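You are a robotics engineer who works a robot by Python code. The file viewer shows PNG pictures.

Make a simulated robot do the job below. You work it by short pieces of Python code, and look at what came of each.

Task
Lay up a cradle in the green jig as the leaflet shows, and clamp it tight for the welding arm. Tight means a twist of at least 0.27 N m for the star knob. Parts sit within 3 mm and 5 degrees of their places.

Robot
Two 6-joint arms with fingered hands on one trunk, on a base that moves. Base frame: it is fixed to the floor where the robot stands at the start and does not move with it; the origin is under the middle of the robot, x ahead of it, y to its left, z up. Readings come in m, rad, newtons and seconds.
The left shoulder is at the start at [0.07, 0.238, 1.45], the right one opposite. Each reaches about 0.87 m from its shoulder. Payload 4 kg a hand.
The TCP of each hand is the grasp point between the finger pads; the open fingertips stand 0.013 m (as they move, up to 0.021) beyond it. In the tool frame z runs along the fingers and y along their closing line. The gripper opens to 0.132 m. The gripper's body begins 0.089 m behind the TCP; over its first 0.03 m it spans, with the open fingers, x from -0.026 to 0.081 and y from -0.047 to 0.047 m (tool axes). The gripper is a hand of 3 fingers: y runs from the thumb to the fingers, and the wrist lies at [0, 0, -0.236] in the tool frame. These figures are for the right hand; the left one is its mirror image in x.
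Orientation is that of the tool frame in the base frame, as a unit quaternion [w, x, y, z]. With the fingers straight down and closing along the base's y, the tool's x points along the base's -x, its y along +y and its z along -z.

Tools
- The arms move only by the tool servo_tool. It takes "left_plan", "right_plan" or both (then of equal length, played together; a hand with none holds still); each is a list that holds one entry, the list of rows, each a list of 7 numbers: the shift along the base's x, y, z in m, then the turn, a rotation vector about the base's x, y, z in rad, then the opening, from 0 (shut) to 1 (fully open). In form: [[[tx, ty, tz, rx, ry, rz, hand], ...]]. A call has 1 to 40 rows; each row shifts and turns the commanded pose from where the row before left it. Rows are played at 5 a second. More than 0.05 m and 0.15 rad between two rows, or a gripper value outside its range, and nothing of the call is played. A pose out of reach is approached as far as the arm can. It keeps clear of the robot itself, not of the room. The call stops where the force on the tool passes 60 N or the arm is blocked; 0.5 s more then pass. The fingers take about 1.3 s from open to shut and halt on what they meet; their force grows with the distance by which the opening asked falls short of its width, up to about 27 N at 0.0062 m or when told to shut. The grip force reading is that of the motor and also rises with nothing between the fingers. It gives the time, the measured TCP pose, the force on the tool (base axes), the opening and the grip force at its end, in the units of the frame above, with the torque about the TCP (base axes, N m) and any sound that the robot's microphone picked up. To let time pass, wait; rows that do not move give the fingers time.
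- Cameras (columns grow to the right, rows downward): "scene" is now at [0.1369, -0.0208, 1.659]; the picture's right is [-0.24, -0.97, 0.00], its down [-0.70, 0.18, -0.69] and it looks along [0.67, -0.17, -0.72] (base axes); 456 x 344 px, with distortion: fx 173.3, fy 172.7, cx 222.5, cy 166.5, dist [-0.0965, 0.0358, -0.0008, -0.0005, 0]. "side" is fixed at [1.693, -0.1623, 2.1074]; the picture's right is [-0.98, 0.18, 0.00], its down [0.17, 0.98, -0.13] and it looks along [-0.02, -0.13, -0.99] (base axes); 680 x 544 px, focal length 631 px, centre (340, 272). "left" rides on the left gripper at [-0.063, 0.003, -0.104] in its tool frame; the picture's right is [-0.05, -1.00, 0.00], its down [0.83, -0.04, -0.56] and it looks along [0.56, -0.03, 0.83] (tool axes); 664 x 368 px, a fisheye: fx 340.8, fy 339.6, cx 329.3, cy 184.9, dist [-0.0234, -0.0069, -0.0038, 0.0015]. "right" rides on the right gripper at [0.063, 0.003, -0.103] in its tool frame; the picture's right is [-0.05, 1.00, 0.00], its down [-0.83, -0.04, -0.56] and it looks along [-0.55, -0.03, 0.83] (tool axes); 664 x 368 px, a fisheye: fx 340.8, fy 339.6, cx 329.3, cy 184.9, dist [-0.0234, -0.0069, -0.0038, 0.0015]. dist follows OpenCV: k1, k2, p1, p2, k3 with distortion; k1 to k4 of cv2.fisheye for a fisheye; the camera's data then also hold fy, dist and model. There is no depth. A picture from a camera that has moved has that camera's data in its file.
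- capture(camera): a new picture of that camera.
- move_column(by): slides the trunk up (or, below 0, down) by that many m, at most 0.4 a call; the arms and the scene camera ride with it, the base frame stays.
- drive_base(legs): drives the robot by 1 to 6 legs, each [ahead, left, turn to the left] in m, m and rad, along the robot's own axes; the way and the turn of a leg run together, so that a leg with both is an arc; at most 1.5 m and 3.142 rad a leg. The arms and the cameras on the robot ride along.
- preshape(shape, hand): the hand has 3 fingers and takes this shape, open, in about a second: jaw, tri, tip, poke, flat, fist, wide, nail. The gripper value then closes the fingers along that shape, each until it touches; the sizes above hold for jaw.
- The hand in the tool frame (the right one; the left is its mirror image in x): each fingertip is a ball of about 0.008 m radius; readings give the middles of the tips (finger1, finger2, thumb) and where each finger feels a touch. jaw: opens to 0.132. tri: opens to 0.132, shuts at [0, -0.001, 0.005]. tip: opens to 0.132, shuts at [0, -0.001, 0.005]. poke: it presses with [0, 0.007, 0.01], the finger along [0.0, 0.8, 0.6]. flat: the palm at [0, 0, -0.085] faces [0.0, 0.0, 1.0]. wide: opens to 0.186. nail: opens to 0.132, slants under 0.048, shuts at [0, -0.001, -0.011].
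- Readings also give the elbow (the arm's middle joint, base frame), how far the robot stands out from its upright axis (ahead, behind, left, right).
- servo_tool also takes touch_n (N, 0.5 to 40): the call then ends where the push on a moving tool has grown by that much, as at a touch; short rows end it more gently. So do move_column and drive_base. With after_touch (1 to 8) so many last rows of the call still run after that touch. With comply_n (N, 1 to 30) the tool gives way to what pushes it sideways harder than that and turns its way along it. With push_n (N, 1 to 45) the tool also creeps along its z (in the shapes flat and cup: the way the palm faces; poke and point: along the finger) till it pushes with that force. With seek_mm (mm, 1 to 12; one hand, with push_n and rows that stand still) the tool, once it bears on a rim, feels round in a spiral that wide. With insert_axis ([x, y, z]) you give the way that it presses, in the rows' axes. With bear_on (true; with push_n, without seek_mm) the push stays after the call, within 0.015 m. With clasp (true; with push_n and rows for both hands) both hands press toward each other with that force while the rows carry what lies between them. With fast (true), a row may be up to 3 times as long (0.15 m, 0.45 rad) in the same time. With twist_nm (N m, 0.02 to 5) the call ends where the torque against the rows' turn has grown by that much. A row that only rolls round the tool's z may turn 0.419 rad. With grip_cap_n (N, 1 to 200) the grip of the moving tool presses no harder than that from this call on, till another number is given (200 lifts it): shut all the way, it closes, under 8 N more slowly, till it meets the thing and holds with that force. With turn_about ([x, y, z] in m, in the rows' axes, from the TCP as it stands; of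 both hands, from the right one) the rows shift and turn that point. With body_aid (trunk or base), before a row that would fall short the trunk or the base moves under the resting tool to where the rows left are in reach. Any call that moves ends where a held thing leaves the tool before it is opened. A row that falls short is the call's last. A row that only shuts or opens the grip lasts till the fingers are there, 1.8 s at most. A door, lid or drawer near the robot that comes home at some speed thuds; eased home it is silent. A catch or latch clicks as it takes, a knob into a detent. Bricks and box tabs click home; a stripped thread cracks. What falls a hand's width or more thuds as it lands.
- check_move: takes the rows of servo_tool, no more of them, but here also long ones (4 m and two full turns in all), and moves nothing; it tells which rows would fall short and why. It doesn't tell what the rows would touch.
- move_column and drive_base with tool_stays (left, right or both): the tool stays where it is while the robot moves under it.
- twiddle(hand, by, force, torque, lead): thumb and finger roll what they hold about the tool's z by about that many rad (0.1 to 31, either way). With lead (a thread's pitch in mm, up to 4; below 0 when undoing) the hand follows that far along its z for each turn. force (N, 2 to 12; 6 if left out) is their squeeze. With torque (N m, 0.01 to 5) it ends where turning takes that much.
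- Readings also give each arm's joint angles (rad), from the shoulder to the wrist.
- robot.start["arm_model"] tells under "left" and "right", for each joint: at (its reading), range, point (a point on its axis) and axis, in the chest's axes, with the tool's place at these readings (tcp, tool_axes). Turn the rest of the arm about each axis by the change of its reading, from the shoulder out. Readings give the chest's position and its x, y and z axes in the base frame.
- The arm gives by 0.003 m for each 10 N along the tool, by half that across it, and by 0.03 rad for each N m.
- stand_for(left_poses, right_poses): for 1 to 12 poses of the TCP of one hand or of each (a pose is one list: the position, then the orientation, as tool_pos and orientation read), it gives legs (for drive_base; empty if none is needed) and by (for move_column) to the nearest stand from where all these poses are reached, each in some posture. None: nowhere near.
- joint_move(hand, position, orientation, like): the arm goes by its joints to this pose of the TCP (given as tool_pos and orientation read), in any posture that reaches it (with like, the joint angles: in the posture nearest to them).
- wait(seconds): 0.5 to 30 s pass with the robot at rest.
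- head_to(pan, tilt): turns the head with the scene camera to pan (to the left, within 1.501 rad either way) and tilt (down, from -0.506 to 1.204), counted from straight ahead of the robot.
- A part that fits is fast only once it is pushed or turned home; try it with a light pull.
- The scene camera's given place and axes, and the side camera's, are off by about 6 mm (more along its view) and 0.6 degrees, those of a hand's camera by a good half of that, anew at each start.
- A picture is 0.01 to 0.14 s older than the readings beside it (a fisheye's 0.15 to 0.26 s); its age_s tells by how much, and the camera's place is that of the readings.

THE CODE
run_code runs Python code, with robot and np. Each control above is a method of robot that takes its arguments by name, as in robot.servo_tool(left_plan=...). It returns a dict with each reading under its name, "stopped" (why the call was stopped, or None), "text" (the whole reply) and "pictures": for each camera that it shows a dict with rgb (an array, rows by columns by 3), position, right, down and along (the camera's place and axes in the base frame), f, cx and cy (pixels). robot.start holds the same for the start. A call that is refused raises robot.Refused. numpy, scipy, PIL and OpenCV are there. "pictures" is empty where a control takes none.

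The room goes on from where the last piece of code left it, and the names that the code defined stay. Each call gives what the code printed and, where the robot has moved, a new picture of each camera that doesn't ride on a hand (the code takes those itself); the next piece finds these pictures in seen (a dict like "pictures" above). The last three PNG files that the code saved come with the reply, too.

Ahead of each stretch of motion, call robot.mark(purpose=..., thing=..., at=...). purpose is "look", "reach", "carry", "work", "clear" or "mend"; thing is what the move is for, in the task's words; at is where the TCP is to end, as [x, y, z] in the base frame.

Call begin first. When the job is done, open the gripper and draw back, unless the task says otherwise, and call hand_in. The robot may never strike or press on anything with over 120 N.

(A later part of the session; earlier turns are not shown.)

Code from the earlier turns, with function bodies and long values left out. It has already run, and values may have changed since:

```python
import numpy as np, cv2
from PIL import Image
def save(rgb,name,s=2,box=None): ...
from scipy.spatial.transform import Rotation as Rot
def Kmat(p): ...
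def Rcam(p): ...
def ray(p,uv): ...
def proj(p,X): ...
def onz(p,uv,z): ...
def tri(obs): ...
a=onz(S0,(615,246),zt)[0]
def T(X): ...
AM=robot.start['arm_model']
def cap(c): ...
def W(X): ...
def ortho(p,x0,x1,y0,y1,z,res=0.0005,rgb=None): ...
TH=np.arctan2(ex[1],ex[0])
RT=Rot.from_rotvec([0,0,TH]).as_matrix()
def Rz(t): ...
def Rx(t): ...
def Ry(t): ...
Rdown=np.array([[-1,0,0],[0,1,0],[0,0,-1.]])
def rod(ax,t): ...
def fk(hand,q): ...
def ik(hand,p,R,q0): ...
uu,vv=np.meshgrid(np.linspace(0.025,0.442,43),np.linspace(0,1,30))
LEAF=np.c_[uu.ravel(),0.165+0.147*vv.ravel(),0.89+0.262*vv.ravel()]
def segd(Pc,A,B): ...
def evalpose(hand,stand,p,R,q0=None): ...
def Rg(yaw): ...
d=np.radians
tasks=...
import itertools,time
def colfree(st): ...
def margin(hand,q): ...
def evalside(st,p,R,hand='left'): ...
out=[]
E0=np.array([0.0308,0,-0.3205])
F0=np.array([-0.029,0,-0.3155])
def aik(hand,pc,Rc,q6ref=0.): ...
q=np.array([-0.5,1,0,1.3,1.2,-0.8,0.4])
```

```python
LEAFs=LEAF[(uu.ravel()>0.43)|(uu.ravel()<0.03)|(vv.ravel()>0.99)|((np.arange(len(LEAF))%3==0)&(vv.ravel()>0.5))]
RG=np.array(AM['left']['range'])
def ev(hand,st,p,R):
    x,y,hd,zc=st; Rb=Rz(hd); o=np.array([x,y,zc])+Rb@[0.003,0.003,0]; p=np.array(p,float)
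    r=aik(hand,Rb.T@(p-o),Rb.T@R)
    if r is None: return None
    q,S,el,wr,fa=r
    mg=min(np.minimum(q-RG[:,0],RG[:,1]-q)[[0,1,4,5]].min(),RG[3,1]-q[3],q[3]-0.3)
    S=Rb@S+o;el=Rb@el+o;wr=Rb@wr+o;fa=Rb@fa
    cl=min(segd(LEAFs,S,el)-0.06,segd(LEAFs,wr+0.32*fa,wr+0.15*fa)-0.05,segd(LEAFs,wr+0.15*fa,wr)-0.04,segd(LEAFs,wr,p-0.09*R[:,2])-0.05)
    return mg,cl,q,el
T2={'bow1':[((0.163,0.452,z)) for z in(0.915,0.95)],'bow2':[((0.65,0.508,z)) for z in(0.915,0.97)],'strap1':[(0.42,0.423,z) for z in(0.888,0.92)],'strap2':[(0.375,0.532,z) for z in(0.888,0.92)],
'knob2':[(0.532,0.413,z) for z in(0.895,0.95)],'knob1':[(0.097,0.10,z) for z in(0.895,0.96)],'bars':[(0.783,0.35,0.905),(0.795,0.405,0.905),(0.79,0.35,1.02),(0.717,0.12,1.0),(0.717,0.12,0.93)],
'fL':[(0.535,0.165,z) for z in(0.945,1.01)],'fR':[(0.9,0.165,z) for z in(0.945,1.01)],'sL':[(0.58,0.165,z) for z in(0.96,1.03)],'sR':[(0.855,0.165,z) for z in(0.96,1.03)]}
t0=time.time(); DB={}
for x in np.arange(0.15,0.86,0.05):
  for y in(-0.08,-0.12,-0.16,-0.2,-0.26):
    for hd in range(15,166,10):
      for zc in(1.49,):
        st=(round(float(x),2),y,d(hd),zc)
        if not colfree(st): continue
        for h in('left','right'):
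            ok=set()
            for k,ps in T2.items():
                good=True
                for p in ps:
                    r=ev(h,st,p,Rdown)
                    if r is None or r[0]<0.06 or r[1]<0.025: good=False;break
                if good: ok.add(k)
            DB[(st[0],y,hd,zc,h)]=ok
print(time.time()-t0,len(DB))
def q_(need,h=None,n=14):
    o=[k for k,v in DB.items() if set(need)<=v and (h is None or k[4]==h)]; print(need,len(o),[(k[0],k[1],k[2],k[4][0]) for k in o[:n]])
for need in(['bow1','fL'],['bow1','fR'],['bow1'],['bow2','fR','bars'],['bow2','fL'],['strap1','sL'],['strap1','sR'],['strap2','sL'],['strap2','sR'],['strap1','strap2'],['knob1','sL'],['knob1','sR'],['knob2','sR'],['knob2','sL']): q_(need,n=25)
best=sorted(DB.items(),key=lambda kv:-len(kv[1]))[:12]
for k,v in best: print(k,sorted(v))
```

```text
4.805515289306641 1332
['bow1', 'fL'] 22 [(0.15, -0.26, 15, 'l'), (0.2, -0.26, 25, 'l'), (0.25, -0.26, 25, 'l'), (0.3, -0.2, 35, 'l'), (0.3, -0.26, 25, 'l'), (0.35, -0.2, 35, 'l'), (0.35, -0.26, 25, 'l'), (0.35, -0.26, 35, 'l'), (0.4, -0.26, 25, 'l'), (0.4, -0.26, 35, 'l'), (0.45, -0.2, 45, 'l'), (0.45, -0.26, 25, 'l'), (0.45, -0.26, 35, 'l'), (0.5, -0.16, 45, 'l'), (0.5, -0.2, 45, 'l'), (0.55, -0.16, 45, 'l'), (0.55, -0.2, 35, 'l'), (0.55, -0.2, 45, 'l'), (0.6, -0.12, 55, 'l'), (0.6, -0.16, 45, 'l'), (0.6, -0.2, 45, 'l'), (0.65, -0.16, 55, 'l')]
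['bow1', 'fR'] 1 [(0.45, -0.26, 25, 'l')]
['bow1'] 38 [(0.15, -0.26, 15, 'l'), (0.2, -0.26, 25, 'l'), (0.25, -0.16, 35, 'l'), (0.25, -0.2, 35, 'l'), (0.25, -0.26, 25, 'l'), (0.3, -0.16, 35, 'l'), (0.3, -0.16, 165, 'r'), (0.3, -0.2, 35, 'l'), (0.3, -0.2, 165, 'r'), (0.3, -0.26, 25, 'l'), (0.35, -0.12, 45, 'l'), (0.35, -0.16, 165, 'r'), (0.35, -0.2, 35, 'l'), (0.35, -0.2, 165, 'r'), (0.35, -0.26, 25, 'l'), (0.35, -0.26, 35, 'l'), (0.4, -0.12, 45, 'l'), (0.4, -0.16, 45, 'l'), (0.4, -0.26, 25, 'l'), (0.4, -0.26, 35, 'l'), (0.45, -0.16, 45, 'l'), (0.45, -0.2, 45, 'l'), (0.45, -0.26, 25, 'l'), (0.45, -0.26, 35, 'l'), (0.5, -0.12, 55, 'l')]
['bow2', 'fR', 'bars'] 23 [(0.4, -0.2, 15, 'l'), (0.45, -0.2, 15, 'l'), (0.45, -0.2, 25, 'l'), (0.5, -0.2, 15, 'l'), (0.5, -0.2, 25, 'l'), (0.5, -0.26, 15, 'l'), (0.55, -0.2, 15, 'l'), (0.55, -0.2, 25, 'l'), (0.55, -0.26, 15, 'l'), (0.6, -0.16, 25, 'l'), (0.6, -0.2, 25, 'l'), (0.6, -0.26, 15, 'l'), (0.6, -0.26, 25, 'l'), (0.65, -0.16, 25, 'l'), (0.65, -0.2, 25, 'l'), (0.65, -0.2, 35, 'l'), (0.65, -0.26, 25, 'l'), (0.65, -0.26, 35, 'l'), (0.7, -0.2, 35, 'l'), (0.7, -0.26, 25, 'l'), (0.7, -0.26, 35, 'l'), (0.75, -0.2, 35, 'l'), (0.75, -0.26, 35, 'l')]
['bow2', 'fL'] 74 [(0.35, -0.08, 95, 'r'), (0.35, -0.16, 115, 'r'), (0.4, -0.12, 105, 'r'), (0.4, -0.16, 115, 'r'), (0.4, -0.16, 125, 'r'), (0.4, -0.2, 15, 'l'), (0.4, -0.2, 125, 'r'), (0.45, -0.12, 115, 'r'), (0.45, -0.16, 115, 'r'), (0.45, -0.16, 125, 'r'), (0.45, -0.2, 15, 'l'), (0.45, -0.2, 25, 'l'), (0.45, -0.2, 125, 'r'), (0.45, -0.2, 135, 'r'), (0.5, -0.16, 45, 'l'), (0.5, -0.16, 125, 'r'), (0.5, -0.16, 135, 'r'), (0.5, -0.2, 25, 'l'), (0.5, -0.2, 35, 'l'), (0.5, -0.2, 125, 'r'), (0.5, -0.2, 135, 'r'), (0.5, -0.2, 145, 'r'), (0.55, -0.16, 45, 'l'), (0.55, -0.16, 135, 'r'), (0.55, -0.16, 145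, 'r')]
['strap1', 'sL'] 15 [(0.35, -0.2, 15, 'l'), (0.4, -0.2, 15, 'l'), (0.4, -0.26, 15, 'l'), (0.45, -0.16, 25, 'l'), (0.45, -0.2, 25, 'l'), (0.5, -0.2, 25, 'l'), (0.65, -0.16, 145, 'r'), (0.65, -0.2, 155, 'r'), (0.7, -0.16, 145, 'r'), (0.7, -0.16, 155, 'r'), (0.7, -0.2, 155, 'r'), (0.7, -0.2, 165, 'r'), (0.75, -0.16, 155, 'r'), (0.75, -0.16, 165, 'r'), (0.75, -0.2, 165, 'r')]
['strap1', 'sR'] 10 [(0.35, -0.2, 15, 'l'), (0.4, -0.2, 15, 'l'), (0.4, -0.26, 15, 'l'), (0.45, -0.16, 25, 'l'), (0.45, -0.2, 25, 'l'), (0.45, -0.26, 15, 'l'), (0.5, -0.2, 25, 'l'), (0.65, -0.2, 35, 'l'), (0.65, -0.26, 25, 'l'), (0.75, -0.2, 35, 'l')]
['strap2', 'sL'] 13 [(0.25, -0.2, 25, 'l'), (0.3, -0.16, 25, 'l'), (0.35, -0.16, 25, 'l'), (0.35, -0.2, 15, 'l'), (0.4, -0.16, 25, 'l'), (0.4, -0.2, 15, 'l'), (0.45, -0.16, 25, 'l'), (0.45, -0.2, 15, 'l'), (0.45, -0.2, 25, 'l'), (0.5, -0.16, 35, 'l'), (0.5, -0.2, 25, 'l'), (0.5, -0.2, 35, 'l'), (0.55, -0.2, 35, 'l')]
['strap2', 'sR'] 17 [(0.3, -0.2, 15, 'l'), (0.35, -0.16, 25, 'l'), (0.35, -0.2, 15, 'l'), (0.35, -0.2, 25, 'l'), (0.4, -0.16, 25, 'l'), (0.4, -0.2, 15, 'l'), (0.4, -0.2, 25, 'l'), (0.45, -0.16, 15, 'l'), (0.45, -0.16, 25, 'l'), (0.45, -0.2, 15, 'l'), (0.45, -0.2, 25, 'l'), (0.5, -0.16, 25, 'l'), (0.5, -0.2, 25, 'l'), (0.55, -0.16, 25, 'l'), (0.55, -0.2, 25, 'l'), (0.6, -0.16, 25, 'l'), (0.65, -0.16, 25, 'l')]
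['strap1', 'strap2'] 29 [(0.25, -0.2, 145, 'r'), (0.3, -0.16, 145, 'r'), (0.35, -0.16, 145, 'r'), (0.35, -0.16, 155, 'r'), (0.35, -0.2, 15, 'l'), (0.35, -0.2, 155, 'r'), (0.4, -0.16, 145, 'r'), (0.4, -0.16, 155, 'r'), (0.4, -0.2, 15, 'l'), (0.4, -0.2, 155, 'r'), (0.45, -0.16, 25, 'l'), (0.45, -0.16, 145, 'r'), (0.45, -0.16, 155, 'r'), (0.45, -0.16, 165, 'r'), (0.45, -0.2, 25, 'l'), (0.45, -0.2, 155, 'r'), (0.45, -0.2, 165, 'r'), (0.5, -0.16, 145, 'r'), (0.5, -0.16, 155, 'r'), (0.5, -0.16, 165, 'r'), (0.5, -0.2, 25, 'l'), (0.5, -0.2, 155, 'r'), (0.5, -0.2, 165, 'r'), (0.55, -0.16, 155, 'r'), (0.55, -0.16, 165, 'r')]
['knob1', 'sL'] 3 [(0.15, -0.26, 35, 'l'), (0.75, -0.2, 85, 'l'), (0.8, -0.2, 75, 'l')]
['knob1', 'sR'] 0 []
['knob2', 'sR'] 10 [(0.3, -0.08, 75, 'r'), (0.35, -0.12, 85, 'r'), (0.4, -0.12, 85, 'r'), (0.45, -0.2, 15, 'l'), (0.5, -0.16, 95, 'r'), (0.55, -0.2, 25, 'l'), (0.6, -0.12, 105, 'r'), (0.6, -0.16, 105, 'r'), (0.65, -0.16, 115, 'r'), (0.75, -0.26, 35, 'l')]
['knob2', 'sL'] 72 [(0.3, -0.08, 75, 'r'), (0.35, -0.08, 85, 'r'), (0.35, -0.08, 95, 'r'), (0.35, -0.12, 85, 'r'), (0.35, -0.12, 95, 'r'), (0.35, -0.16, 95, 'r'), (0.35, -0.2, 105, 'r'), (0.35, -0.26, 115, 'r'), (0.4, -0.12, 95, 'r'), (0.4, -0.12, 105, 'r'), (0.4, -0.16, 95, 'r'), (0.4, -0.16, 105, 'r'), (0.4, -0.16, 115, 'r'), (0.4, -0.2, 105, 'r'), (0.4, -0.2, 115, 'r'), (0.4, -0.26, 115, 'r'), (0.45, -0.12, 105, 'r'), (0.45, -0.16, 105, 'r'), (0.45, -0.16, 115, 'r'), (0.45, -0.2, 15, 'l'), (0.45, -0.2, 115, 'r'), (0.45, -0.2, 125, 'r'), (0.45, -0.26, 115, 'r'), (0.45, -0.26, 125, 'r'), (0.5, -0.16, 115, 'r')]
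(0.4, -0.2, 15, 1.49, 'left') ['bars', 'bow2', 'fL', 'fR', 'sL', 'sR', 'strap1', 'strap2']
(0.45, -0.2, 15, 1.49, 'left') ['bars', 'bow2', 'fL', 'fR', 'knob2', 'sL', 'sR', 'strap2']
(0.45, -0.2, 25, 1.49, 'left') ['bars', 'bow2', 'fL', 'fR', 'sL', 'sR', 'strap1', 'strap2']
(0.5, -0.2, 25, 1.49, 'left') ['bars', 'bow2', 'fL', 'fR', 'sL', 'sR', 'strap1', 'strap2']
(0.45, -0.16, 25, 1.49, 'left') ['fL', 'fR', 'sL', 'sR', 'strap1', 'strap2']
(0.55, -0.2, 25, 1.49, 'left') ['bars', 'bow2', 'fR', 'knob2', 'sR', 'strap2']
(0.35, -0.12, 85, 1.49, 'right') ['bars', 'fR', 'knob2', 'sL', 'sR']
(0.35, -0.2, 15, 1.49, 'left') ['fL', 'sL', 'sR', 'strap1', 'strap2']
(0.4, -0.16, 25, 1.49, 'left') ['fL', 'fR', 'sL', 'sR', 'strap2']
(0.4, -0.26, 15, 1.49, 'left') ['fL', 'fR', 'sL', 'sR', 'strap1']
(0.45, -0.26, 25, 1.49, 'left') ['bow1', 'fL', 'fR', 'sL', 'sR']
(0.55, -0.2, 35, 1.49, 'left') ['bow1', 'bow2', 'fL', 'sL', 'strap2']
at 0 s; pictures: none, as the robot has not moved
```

```python
from scipy.spatial.transform import Slerp
ST=dict(robot.start)
def upd(r):
    global ST
    for k,v in r.items():
        if k!='pictures': ST[k]=v
    return r
O=np.array([a[0],a[1],0.])
def t2b(p): return np.array(p,float)@RT.T+O
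def b2t(p): return (np.array(p,float)-O)@RT
def q2R(q): return Rot.from_quat([q[1],q[2],q[3],q[0]]).as_matrix()
def R2q(R): x,y,z,w=Rot.from_matrix(R).as_quat(); return [w,x,y,z]
def pose(h='left'): return b2t(ST[h+'_tool_pos']), RT.T@q2R(ST[h+'_orientation'])
def stand():
    x,y,hd=ST['robot x, y, heading']; p=b2t([x,y,0]); return (p[0],p[1],hd-TH,ST['chest position'][2])
GRIP={'left':1.0,'right':1.0}
def path(h,wps,v=0.04,w=0.13,blend=0.04,n=None,ease=True,start=None):
    """wps: list of (p,R,opening) in the table frame -> samples"""
    p0,R0=pose(h) if start is None else start
    Ps=[p0];Rs=[R0];Gs=[GRIP[h]]
    for wp in wps:
        Ps.append(np.array(wp[0],float)); Rs.append(Rs[-1] if wp[1] is None else wp[1]); Gs.append(Gs[-1] if len(wp)<3 or wp[2] is None else wp[2])
    cost=[max(np.linalg.norm(Ps[i+1]-Ps[i])/v,np.linalg.norm(Rot.from_matrix(Rs[i+1]@Rs[i].T).as_rotvec())/w,abs(Gs[i+1]-Gs[i])/0.16,1e-3) for i in range(len(wps))]
    s=np.r_[0,np.cumsum(cost)]; L=s[-1]
    N=n or int(np.ceil(L+(2 if ease else 0)))
    if ease and N>3:
        wt=np.ones(N); wt[0]=0.45; wt[-1]=0.3; wt[-2]=0.65; wt[1]=0.85
    else: wt=np.ones(N)
    ss=np.cumsum(wt)/wt.sum()*L; ss[-1]=L
    Ps=np.array(Ps); sl=Slerp(s,Rot.from_matrix(np.array(Rs)))
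    def lin(t): return np.array([np.interp(t,s,Ps[:,k]) for k in range(3)])
    out=[]
    for t in ss:
        p=lin(t)
        for i in range(1,len(s)-1):
            b=min(blend/v,0.45*cost[i-1],0.45*cost[i])
            if abs(t-s[i])<b:
                u=(t-s[i]+b)/(2*b); p=(1-u)**2*lin(s[i]-b)+2*u*(1-u)*Ps[i]+u*u*lin(s[i]+b)
        out.append((p,sl(min(t,L)).as_matrix(),float(np.interp(t,s,Gs))))
    return out
def rows(h,smp,start=None):
    p,R=pose(h) if start is None else start; out=[]
    for pn,Rn,g in smp:
        out.append([*(RT@(pn-p)),*(RT@Rot.from_matrix(Rn@R.T).as_rotvec()),float(np.clip(g,0,1))]); p,R=pn,Rn
    return [[float(x) for x in r] for r in out]
def chk(h,smp,st=None,verbose=False):
    st=st or stand(); mg=9;cl=9;qs=[]
    for p,R,g in smp:
        r=ev(h,st,p,R)
        if r is None: print('  unreachable',p); continue
        mg=min(mg,r[0]);cl=min(cl,r[1]);qs.append(r[2])
        if verbose: print(p.round(3),'mg %.2f cl %.3f'%r[:2],r[2].round(2))
    qs=np.array(qs); print(h,'rows',len(smp),'min margin %.2f min leaflet clearance %.3f'%(mg,cl),'q6',qs[:,6].min().round(2),qs[:,6].max().round(2),'max dq',np.abs(np.diff(qs,axis=0)).max().round(2) if len(qs)>1 else 0)
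def show(h='left'):
    p,R=pose(h); rv=Rot.from_matrix(R@Rdown.T).as_euler('xyz',degrees=True)
    print('t',ST['t'],'stop:',ST['stopped'],'| p',p,'rpy',rv.round(2),'F',RT.T@np.array(ST[h+'_force']),'T',RT.T@np.array(ST[h+'_ft_torque']),'gap',ST[h+'_finger_gap'],'grip',ST[h+'_grip_force'],'zc',ST['chest position'][2])
def play(smp,h='left',**kw):
    r=upd(robot.servo_tool(**{h+'_plan':[rows(h,smp)]},**kw)); GRIP[h]=smp[-1][2]; show(h); return r
def mark(purpose,thing,p): robot.mark(purpose=purpose,thing=thing,at=[float(x) for x in t2b(p)])
print(pose(),stand())
Rview=Rx(d(31))@Rg(d(-90))
sL=path('left',[((-0.765,0.02,1.075),Rview,1.0)],n=20)
chk('left',sL)
pr=b2t([0.40,-0.24,0.93]); sR=path('right',[(pr,None,1.0)],n=20); chk('right',sR)
print(robot.check_move(left_plan=[rows('left',sL)],right_plan=[rows('right',sR)])['text'])
```

```text
(array([-0.7671,  0.0265,  1.0289]), array([[-0.8255, -0.5644,  0.0005],
       [-0.5644,  0.8255,  0.0028],
       [-0.002 ,  0.002 , -1.    ]])) (np.float64(-1.0777383572752604), np.float64(-0.4055047943620469), np.float64(0.5996756024965055), 1.4497)
left rows 20 min margin -0.28 min leaflet clearance 0.769 q6 -0.82 1.49 max dq 0.13
right rows 20 min margin 0.13 min leaflet clearance 0.638 q6 -1.58 -1.54 max dq 0.05
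left hand would fall short: row 2, 3, 4, 5, 6, 7, 8, 9, 10, 11, 12, 13, 14, 15, 16, 17, 18, 19 (row 2: the arm would meet the robot's body; short by 0.002 m and 0.105 rad; no clear posture reaches the last pose from here; it does with the base -0.141 m ahead and -0.141 to the left; with body_aid the robot looks for a place from which the rows are in reach)
left fingertips at the last pose, as now bent (base frame): [[0.556, 0.121, 1.064], [0.568, 0.138, 1.077], [0.439, 0.213, 1.071]]
right fingertips at the last pose, as now bent (base frame): [[0.387, -0.166, 0.927], [0.411, -0.166, 0.927], [0.399, -0.315, 0.928]]
at 0 s; pictures: scene, side
```

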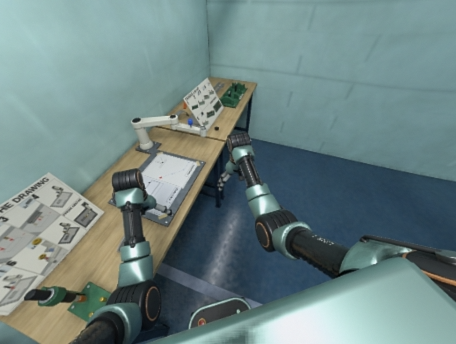

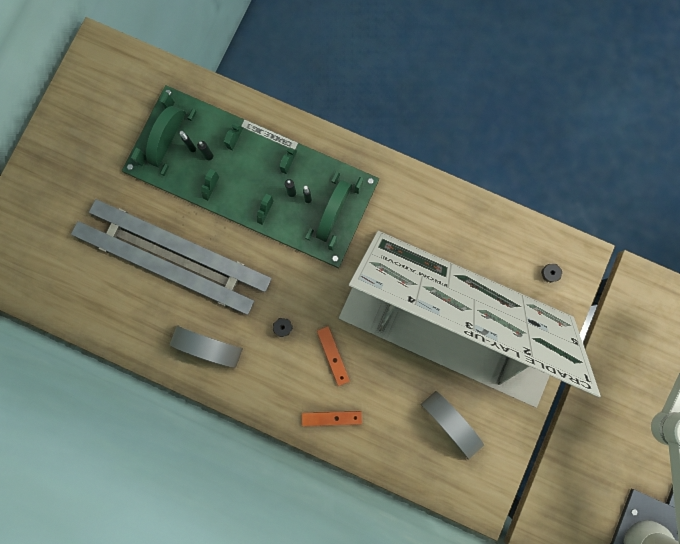

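```python
for pb in [(0.55,0.30,1.075),(0.58,0.30,1.06),(0.6,0.28,1.06),(0.6,0.32,1.07)]:
    sL=path('left',[(b2t(pb),Rview,1.0)],n=19); chk('left',sL); print(pb,b2t(pb),ev('left',stand(),b2t(pb),Rview)[2])
    print(robot.check_move(left_plan=[rows('left',sL)])['text'][:300])
```

```text
left rows 19 min margin -0.01 min leaflet clearance 0.768 q6 -0.77 1.49 max dq 0.14
(0.55, 0.3, 1.075) [-0.7973  0.1545  1.075 ] [ 0.2835 -0.1317  0.      1.781  -0.5768 -1.7082 -0.7689]
left hand would fall short: row 12, 13, 14, 15, 16, 17, 18 (row 12: the arm would meet the robot's body; short by 0.005 m and 0.087 rad; another posture of the arm reaches the last pose; with body_aid the robot looks for a place from which the rows are in reach)
left fingertips at the last pose, as 
left rows 19 min margin 0.00 min leaflet clearance 0.754 q6 -0.72 1.49 max dq 0.13
(0.58, 0.3, 1.06) [-0.7725  0.1714  1.06  ] [ 0.3549 -0.1125  0.      1.6291 -0.5533 -1.6457 -0.7158]
every row is in reach
left fingertips at the last pose, as now bent (base frame): [[0.635, 0.251, 1.05], [0.647, 0.268, 1.062], [0.518, 0.343, 1.057]]
left rows 19 min margin 0.01 min leaflet clearance 0.735 q6 -0.69 1.49 max dq 0.13
(0.6, 0.28, 1.06) [-0.7447  0.1662  1.06  ] [ 0.4164 -0.1584  0.      1.53   -0.5977 -1.618  -0.6883]
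every row is in reach
left fingertips at the last pose, as now bent (base frame): [[0.655, 0.232, 1.05], [0.666, 0.249, 1.062], [0.537, 0.324, 1.057]]
left rows 19 min margin 0.00 min leaflet clearance 0.748 q6 -0.71 1.49 max dq 0.13
(0.6, 0.32, 1.07) [-0.7673  0.1992  1.07  ] [ 0.4245 -0.0488  0.      1.5632 -0.4895 -1.6524 -0.7113]
every row is in reach
left fingertips at the last pose, as now bent (base frame): [[0.655, 0.272, 1.06], [0.666, 0.289, 1.072], [0.537, 0.364, 1.067]]
at 0 s; pictures: scene, side
```

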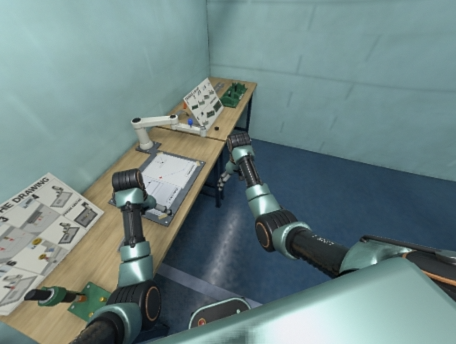

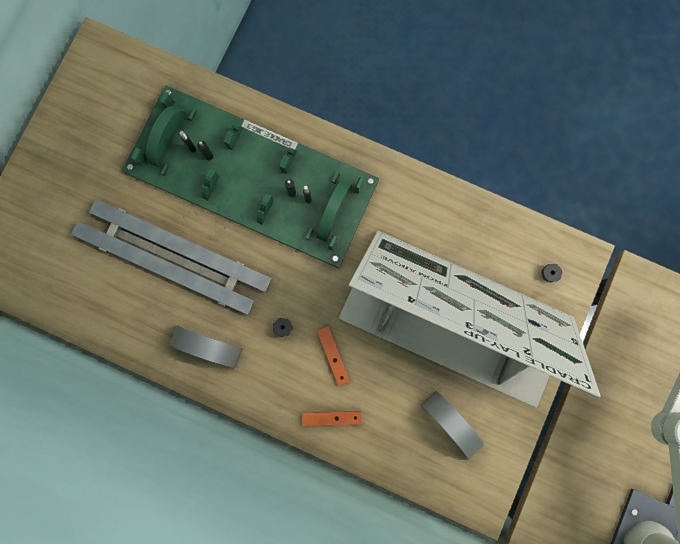

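```python
sL=path('left',[(b2t((0.59,0.31,1.065)),Rview,1.0)],n=19); sR=path('right',[(pr,None,1.0)],n=19)
print(robot.check_move(left_plan=[rows('left',sL)],right_plan=[rows('right',sR)])['text'][:40])
mark('look','leaflet',(0.25,0.03,1.105))
upd(robot.servo_tool(left_plan=[rows('left',sL)],right_plan=[rows('right',sR)])); show(); show('right')
upd(robot.move_column(by=0.04)); show()
def leg_to(x,y,hd,frm=None):
    sx,sy,sh=frm or stand()[:3]; dth=hd-sh
    dv=Rz(-sh)[:2,:2]@np.array([x-sx,y-sy])
    if abs(dth)>1e-4:
        V=np.array([[np.sin(dth),-(1-np.cos(dth))],[1-np.cos(dth),np.sin(dth)]])/dth; dv=np.linalg.solve(V,dv)
    return [float(dv[0]),float(dv[1]),float(dth)]
lg=leg_to(-0.06,-0.56,stand()[2]); print(lg)
r=upd(robot.drive_base(legs=[lg])); print(r['text']); print(stand()); show()
V1=cap('left'); save(np.ascontiguousarray(V1['rgb'][::-1,::-1]),'a.png',2.4)
```

```text
every row is in reach
left fingertips at
t 5.0 stop: None | p [-0.7698  0.1842  1.0653] rpy [ -0.27  30.84 -90.03] F [0.3041 0.0868 0.1   ] T [-0.0056  0.0083  0.01  ] gap 0.1321 grip 0.0 zc 1.4509
t 5.0 stop: None | p [-0.6172 -0.3775  0.9311] rpy [-0.11  0.11 34.36] F [-0.5037  0.3824 -0.1   ] T [ 0.0278 -0.0052  0.02  ] gap 0.1317 grip 0.2 zc 1.4509
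t 6.2 stop: None | p [-0.7698  0.1853  1.1043] rpy [ -0.5   30.94 -90.1 ] F [-0.4086 -0.6427  0.2   ] T [-0.0026 -0.0139  0.02  ] gap 0.1321 grip 0.2 zc 1.4893
[0.7529689000419202, -0.7019244745726705, 0.0]
t: 11.7
left_tool_pos: [1.3529, -0.3791, 1.1045]
left_orientation: [-0.128, 0.851, 0.453, 0.234]
left_force: [0.4, 0.9, -1.0]
left_ft_torque: [0.01, -0.02, 0.03]
left_finger_gap: 0.1321
left_grip_force: 0.1
left_shape: jaw
left_fingertips: [[-0.0127, 0.0735, 0.0051], [0.012, 0.0741, 0.005], [-0.0003, -0.0743, 0.0042]]
left_joint angles: [0.389, -0.086, 0.0, 1.609, -0.529, -1.665, -0.719]
left_elbow: [0.984, -0.482, 1.2046]
right_tool_pos: [1.1665, -0.931, 0.9721]
right_orientation: [-0.001, -0.002, 1.0, 0.0]
right_force: [-0.5, -0.8, -0.2]
right_ft_torque: [0.0, 0.04, 0.01]
right_finger_gap: 0.1317
right_grip_force: 0.1
right_shape: jaw
right_fingertips: [[0.0119, 0.0731, 0.0053], [-0.0117, 0.0742, 0.0047], [-0.0006, -0.0752, 0.0044]]
right_joint angles: [-0.058, 0.012, 0.0, 1.855, 0.012, -1.798, -1.567]
right_elbow: [0.849, -0.9336, 1.1672]
trunk travel left (down, up): [-0.935, 0.005]
robot x, y, heading: [0.7675, -0.693, 0.005]
stands out: [0.67, 0.247, 0.37, 0.326]
chest position: [0.769, -0.6923, 1.4891]
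chest axes: [[1.0, 0.0059, -0.0014], [-0.0059, 1.0, -0.0003], [0.0014, 0.0004, 1.0]]
head pan, tilt: [-0.246, 0.799]
(np.float64(-0.057279796195206775), np.float64(-0.5424841180515249), np.float64(0.6046756024965055), 1.4891)
t 11.7 stop: None | p [0.2488 0.047  1.1045] rpy [ -0.39  30.93 -89.7 ] F [-0.1777  0.9687 -1.    ] T [ 0.0195 -0.0109  0.03  ] gap 0.1321 grip 0.1 zc 1.4891
at 12 s; pictures: scene, side, a.png
```

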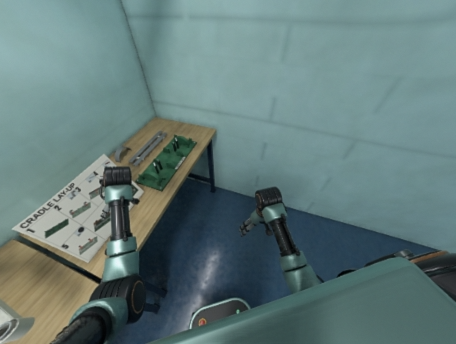

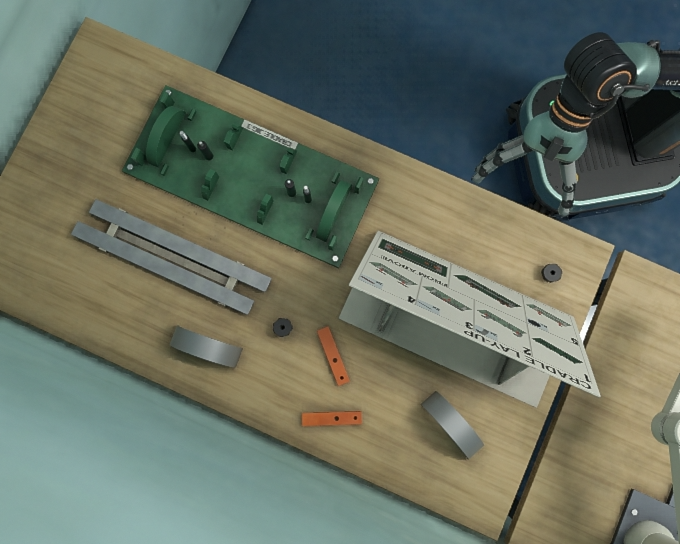

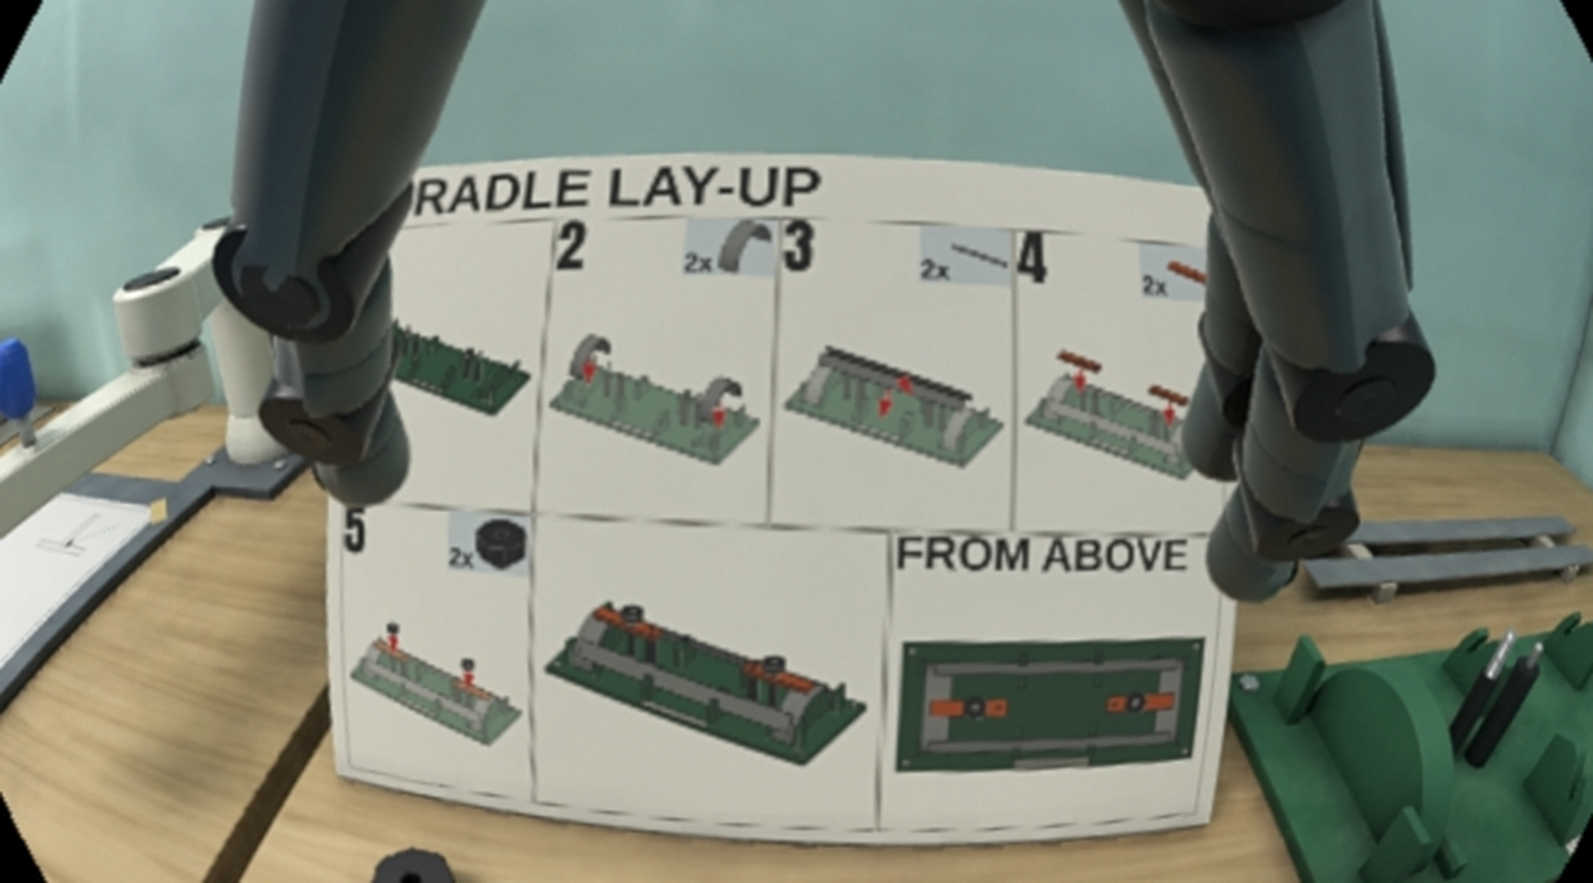

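```python
def capavg(c,n=3):
    ps=[cap(c) for i in range(n)]; p=dict(ps[-1]); p['rgb']=np.mean([q['rgb'].astype(float) for q in ps],0).round().astype(np.uint8)
    if c in('left','right'): p['tp'],p['tR']=np.array(ST[c+'_tool_pos']),q2R(ST[c+'_orientation'])
    return p
V1=capavg('left',5); im=np.ascontiguousarray(V1['rgb'][::-1,::-1])
save(im,'a.png',5.5,(220,230,510,335)); save(im,'b.png',5.5,(220,125,510,215)); save(im,'c.png',8,(500,205,664,368))
C1=capavg('scene'); S1=capavg('side')
```

```text
at 12 s; pictures: a.png, b.png, c.png
```

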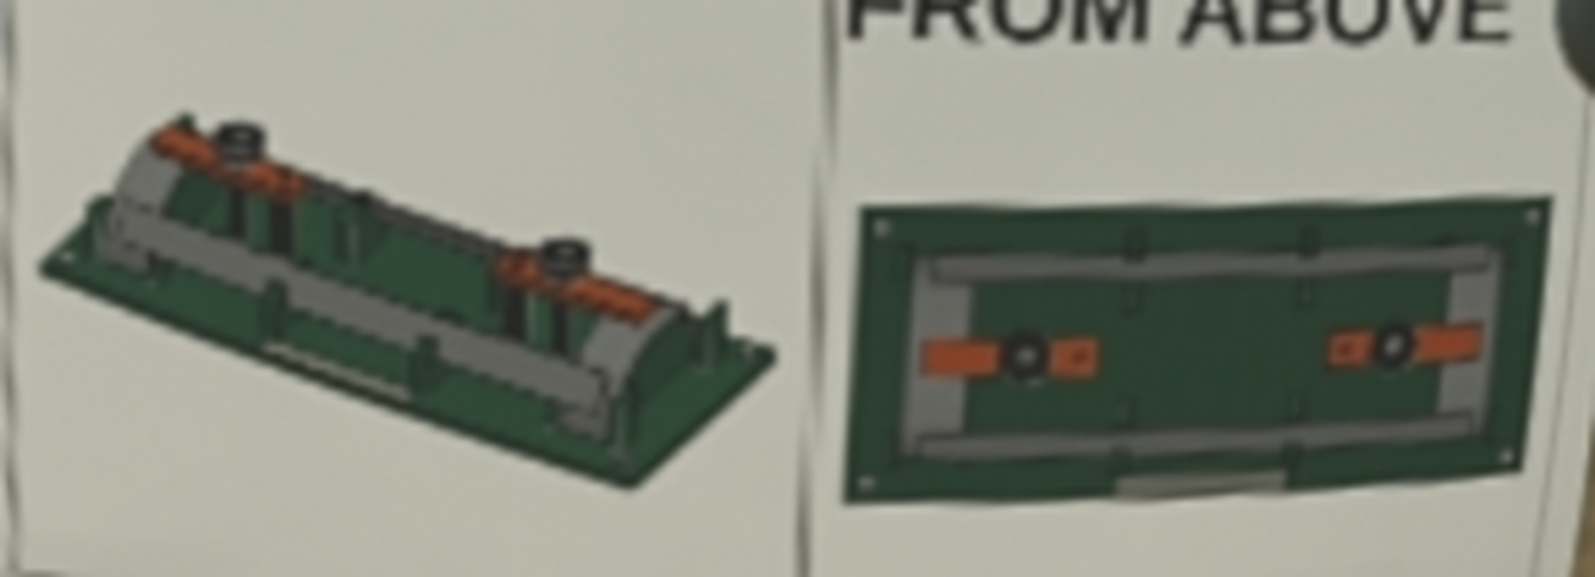

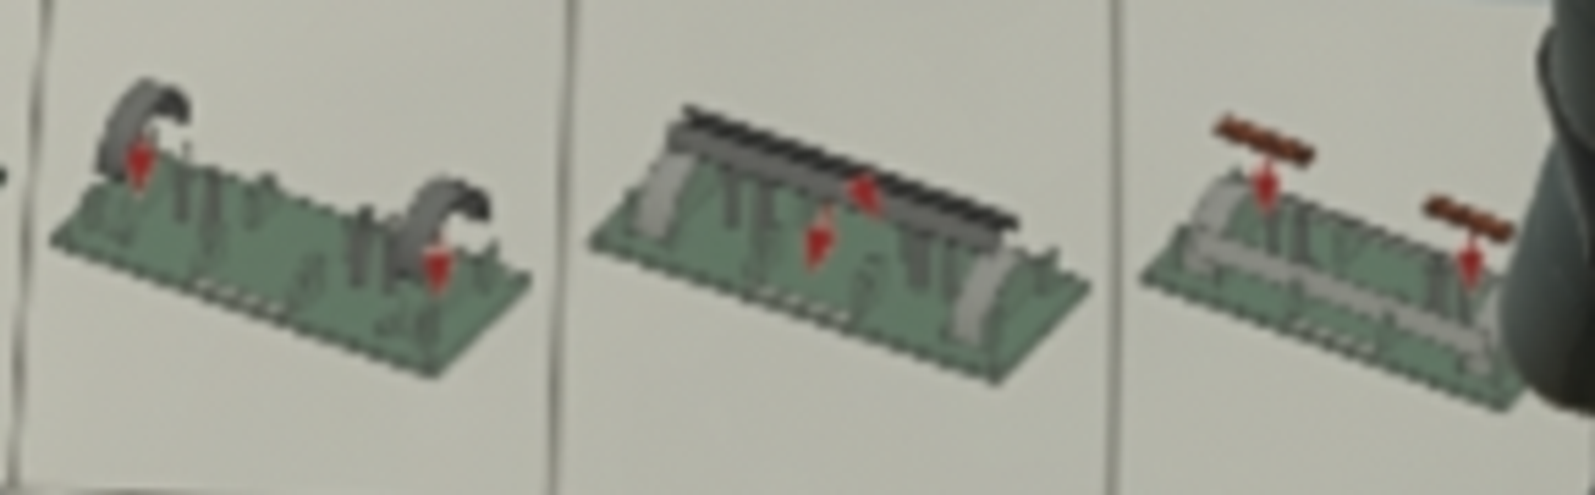

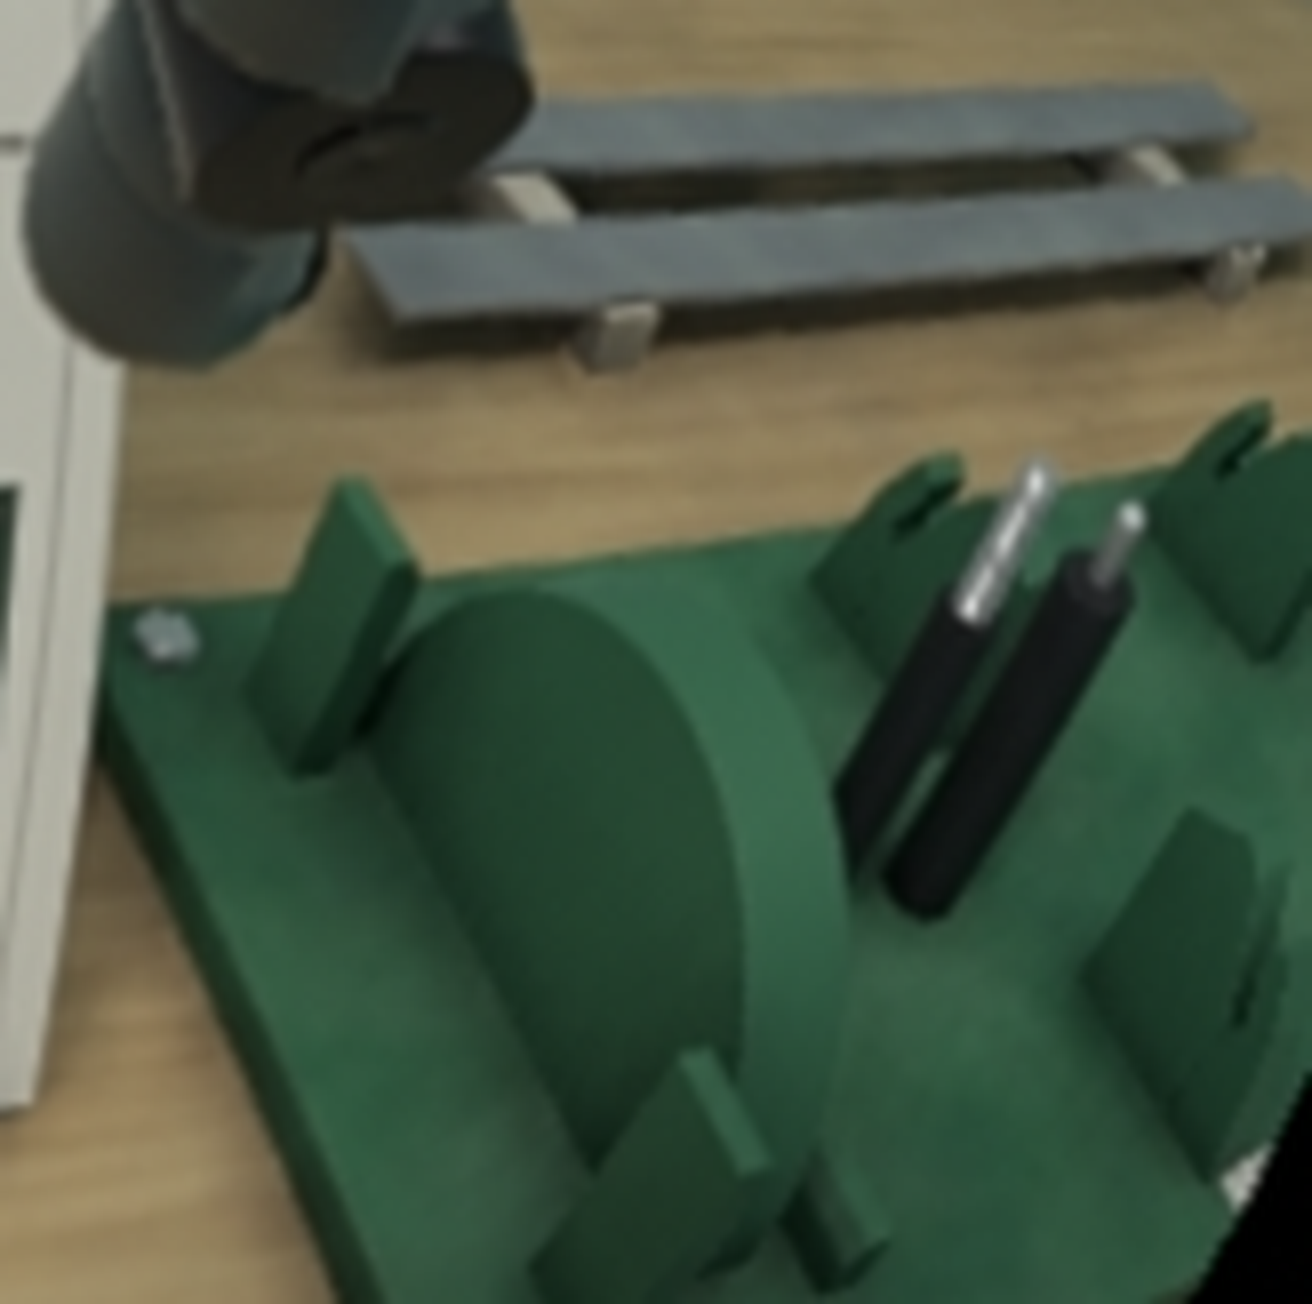

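```python
mark('reach','first bow',(0.675,-0.01,1.105))
lg=leg_to(0.30,-0.56,d(28)); print(lg)
r=upd(robot.drive_base(legs=[lg])); print(stand()); show()
V2=capavg('left',4); save(np.ascontiguousarray(V2['rgb'][::-1,::-1]),'a.png',2.4); C2=capavg('scene')
```

```text
[0.29626765219361734, -0.2008100435646481, -0.11598341193809325]
(np.float64(0.3081025614166239), np.float64(-0.5618506548100765), np.float64(0.48367560249650554), 1.4884)
t 14.7 stop: None | p [ 0.6843 -0.012   1.1054] rpy [ -0.41  31.05 -96.67] F [-0.9948 -0.3167  0.2   ] T [ 0.0035 -0.0582  0.    ] gap 0.1321 grip 0.1 zc 1.4884
at 15 s; pictures: scene, side, a.png
```

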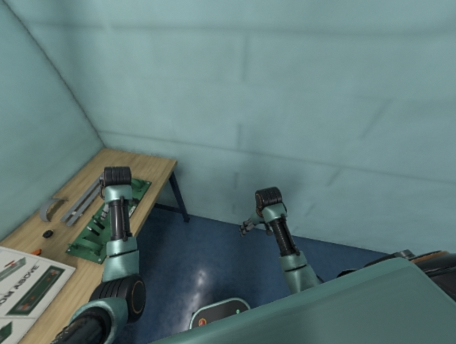

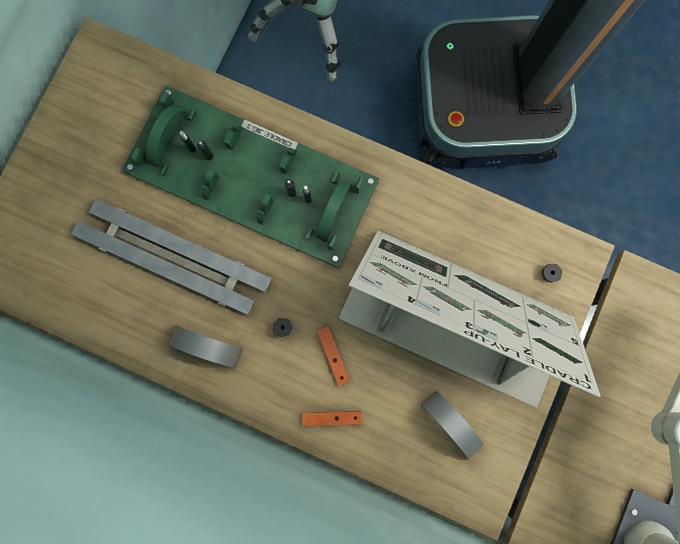

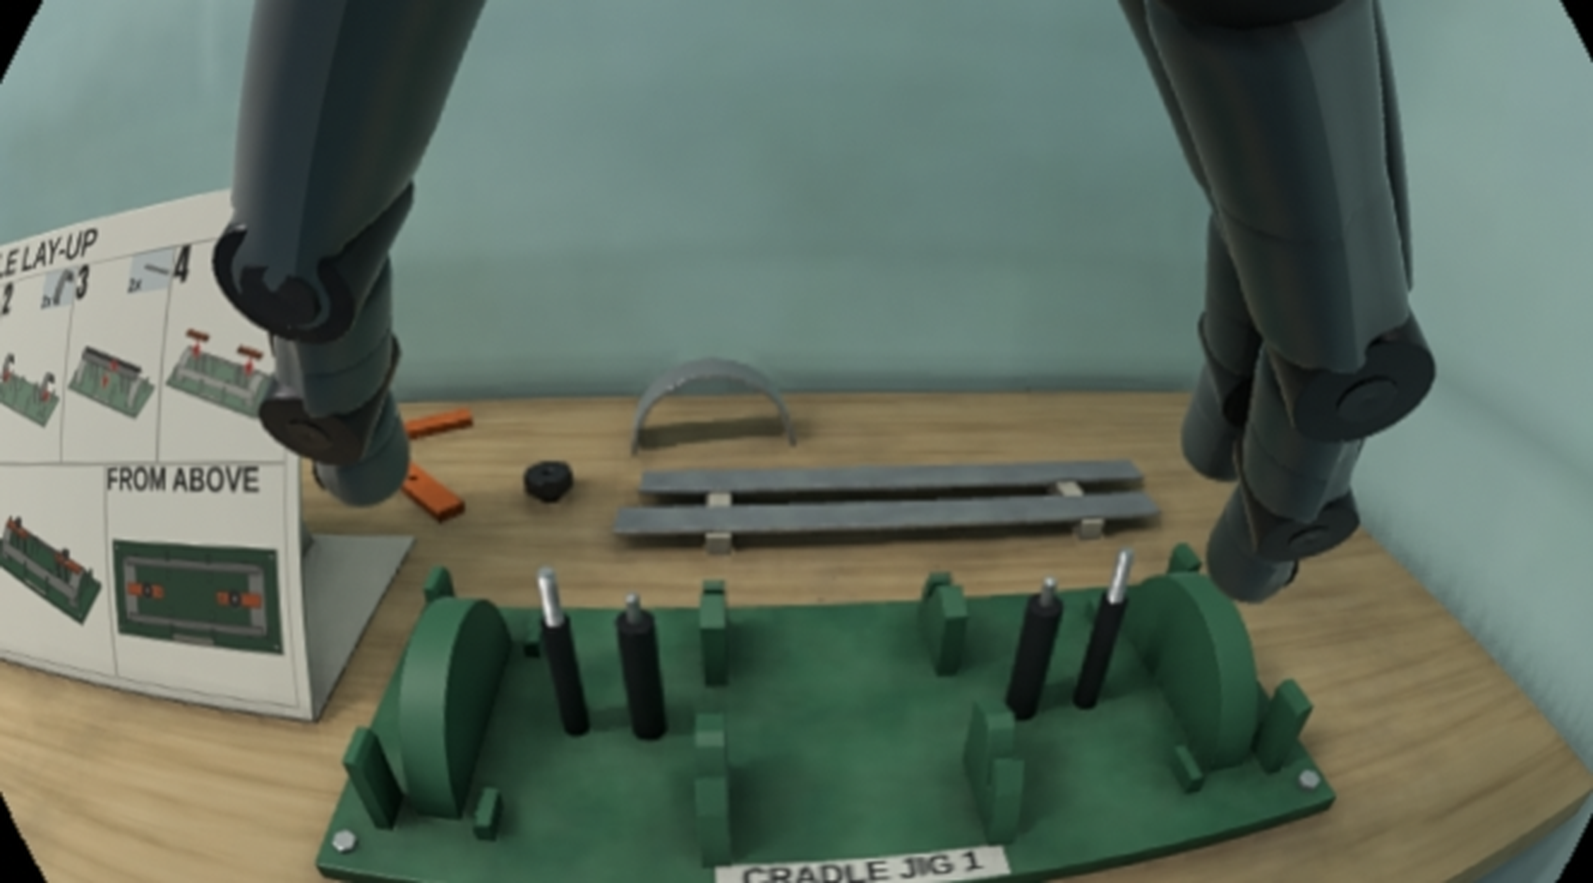

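```python
def flip(p):
    q=dict(p); H,Wd=p['rgb'].shape[:2]; q['rgb']=np.ascontiguousarray(p['rgb'][::-1,::-1]); q['right']=-np.array(p['right']); q['down']=-np.array(p['down']); q['cx']=Wd-1-p['cx']; q['cy']=H-1-p['cy']; q['flipped']=True; return q
def zoom(p,name,box,s,gain=1.0,gamma=1.0,lines=None,pts=None):
    rgb=p['rgb'].astype(float)/255; rgb=np.clip(rgb*gain,0,1)**gamma
    im=Image.fromarray((rgb*255).astype(np.uint8)).crop(box); im=np.array(im.resize((int(im.width*s),int(im.height*s)),Image.BICUBIC))
    f=lambda uv:((np.array(uv)-box[:2]+0.5)*s-0.5)
    for ln in (lines or []):
        cv2.polylines(im,[np.round(f(ln)*16).astype(np.int32)],False,(255,0,255),1,cv2.LINE_AA,4)
    for q in (pts if pts is not None else []):
        x,y=np.round(f(q)).astype(int); cv2.drawMarker(im,(int(x),int(y)),(255,0,0),cv2.MARKER_CROSS,9,1)
    Image.fromarray(im).save(name)
def unz(box,s): return lambda X,Y:(box[0]+X/s-0.5,box[1]+Y/s-0.5)
F1=flip(V1);F2=flip(V2)
zoom(F2,'a.png',(125,218,325,368),7,1.5,0.8); zoom(F2,'b.png',(370,218,570,368),7,1.5,0.8); zoom(F2,'c.png',(160,140,500,240),4.5,1.2,0.9)
```

```text
at 15 s; pictures: a.png, b.png, c.png
```

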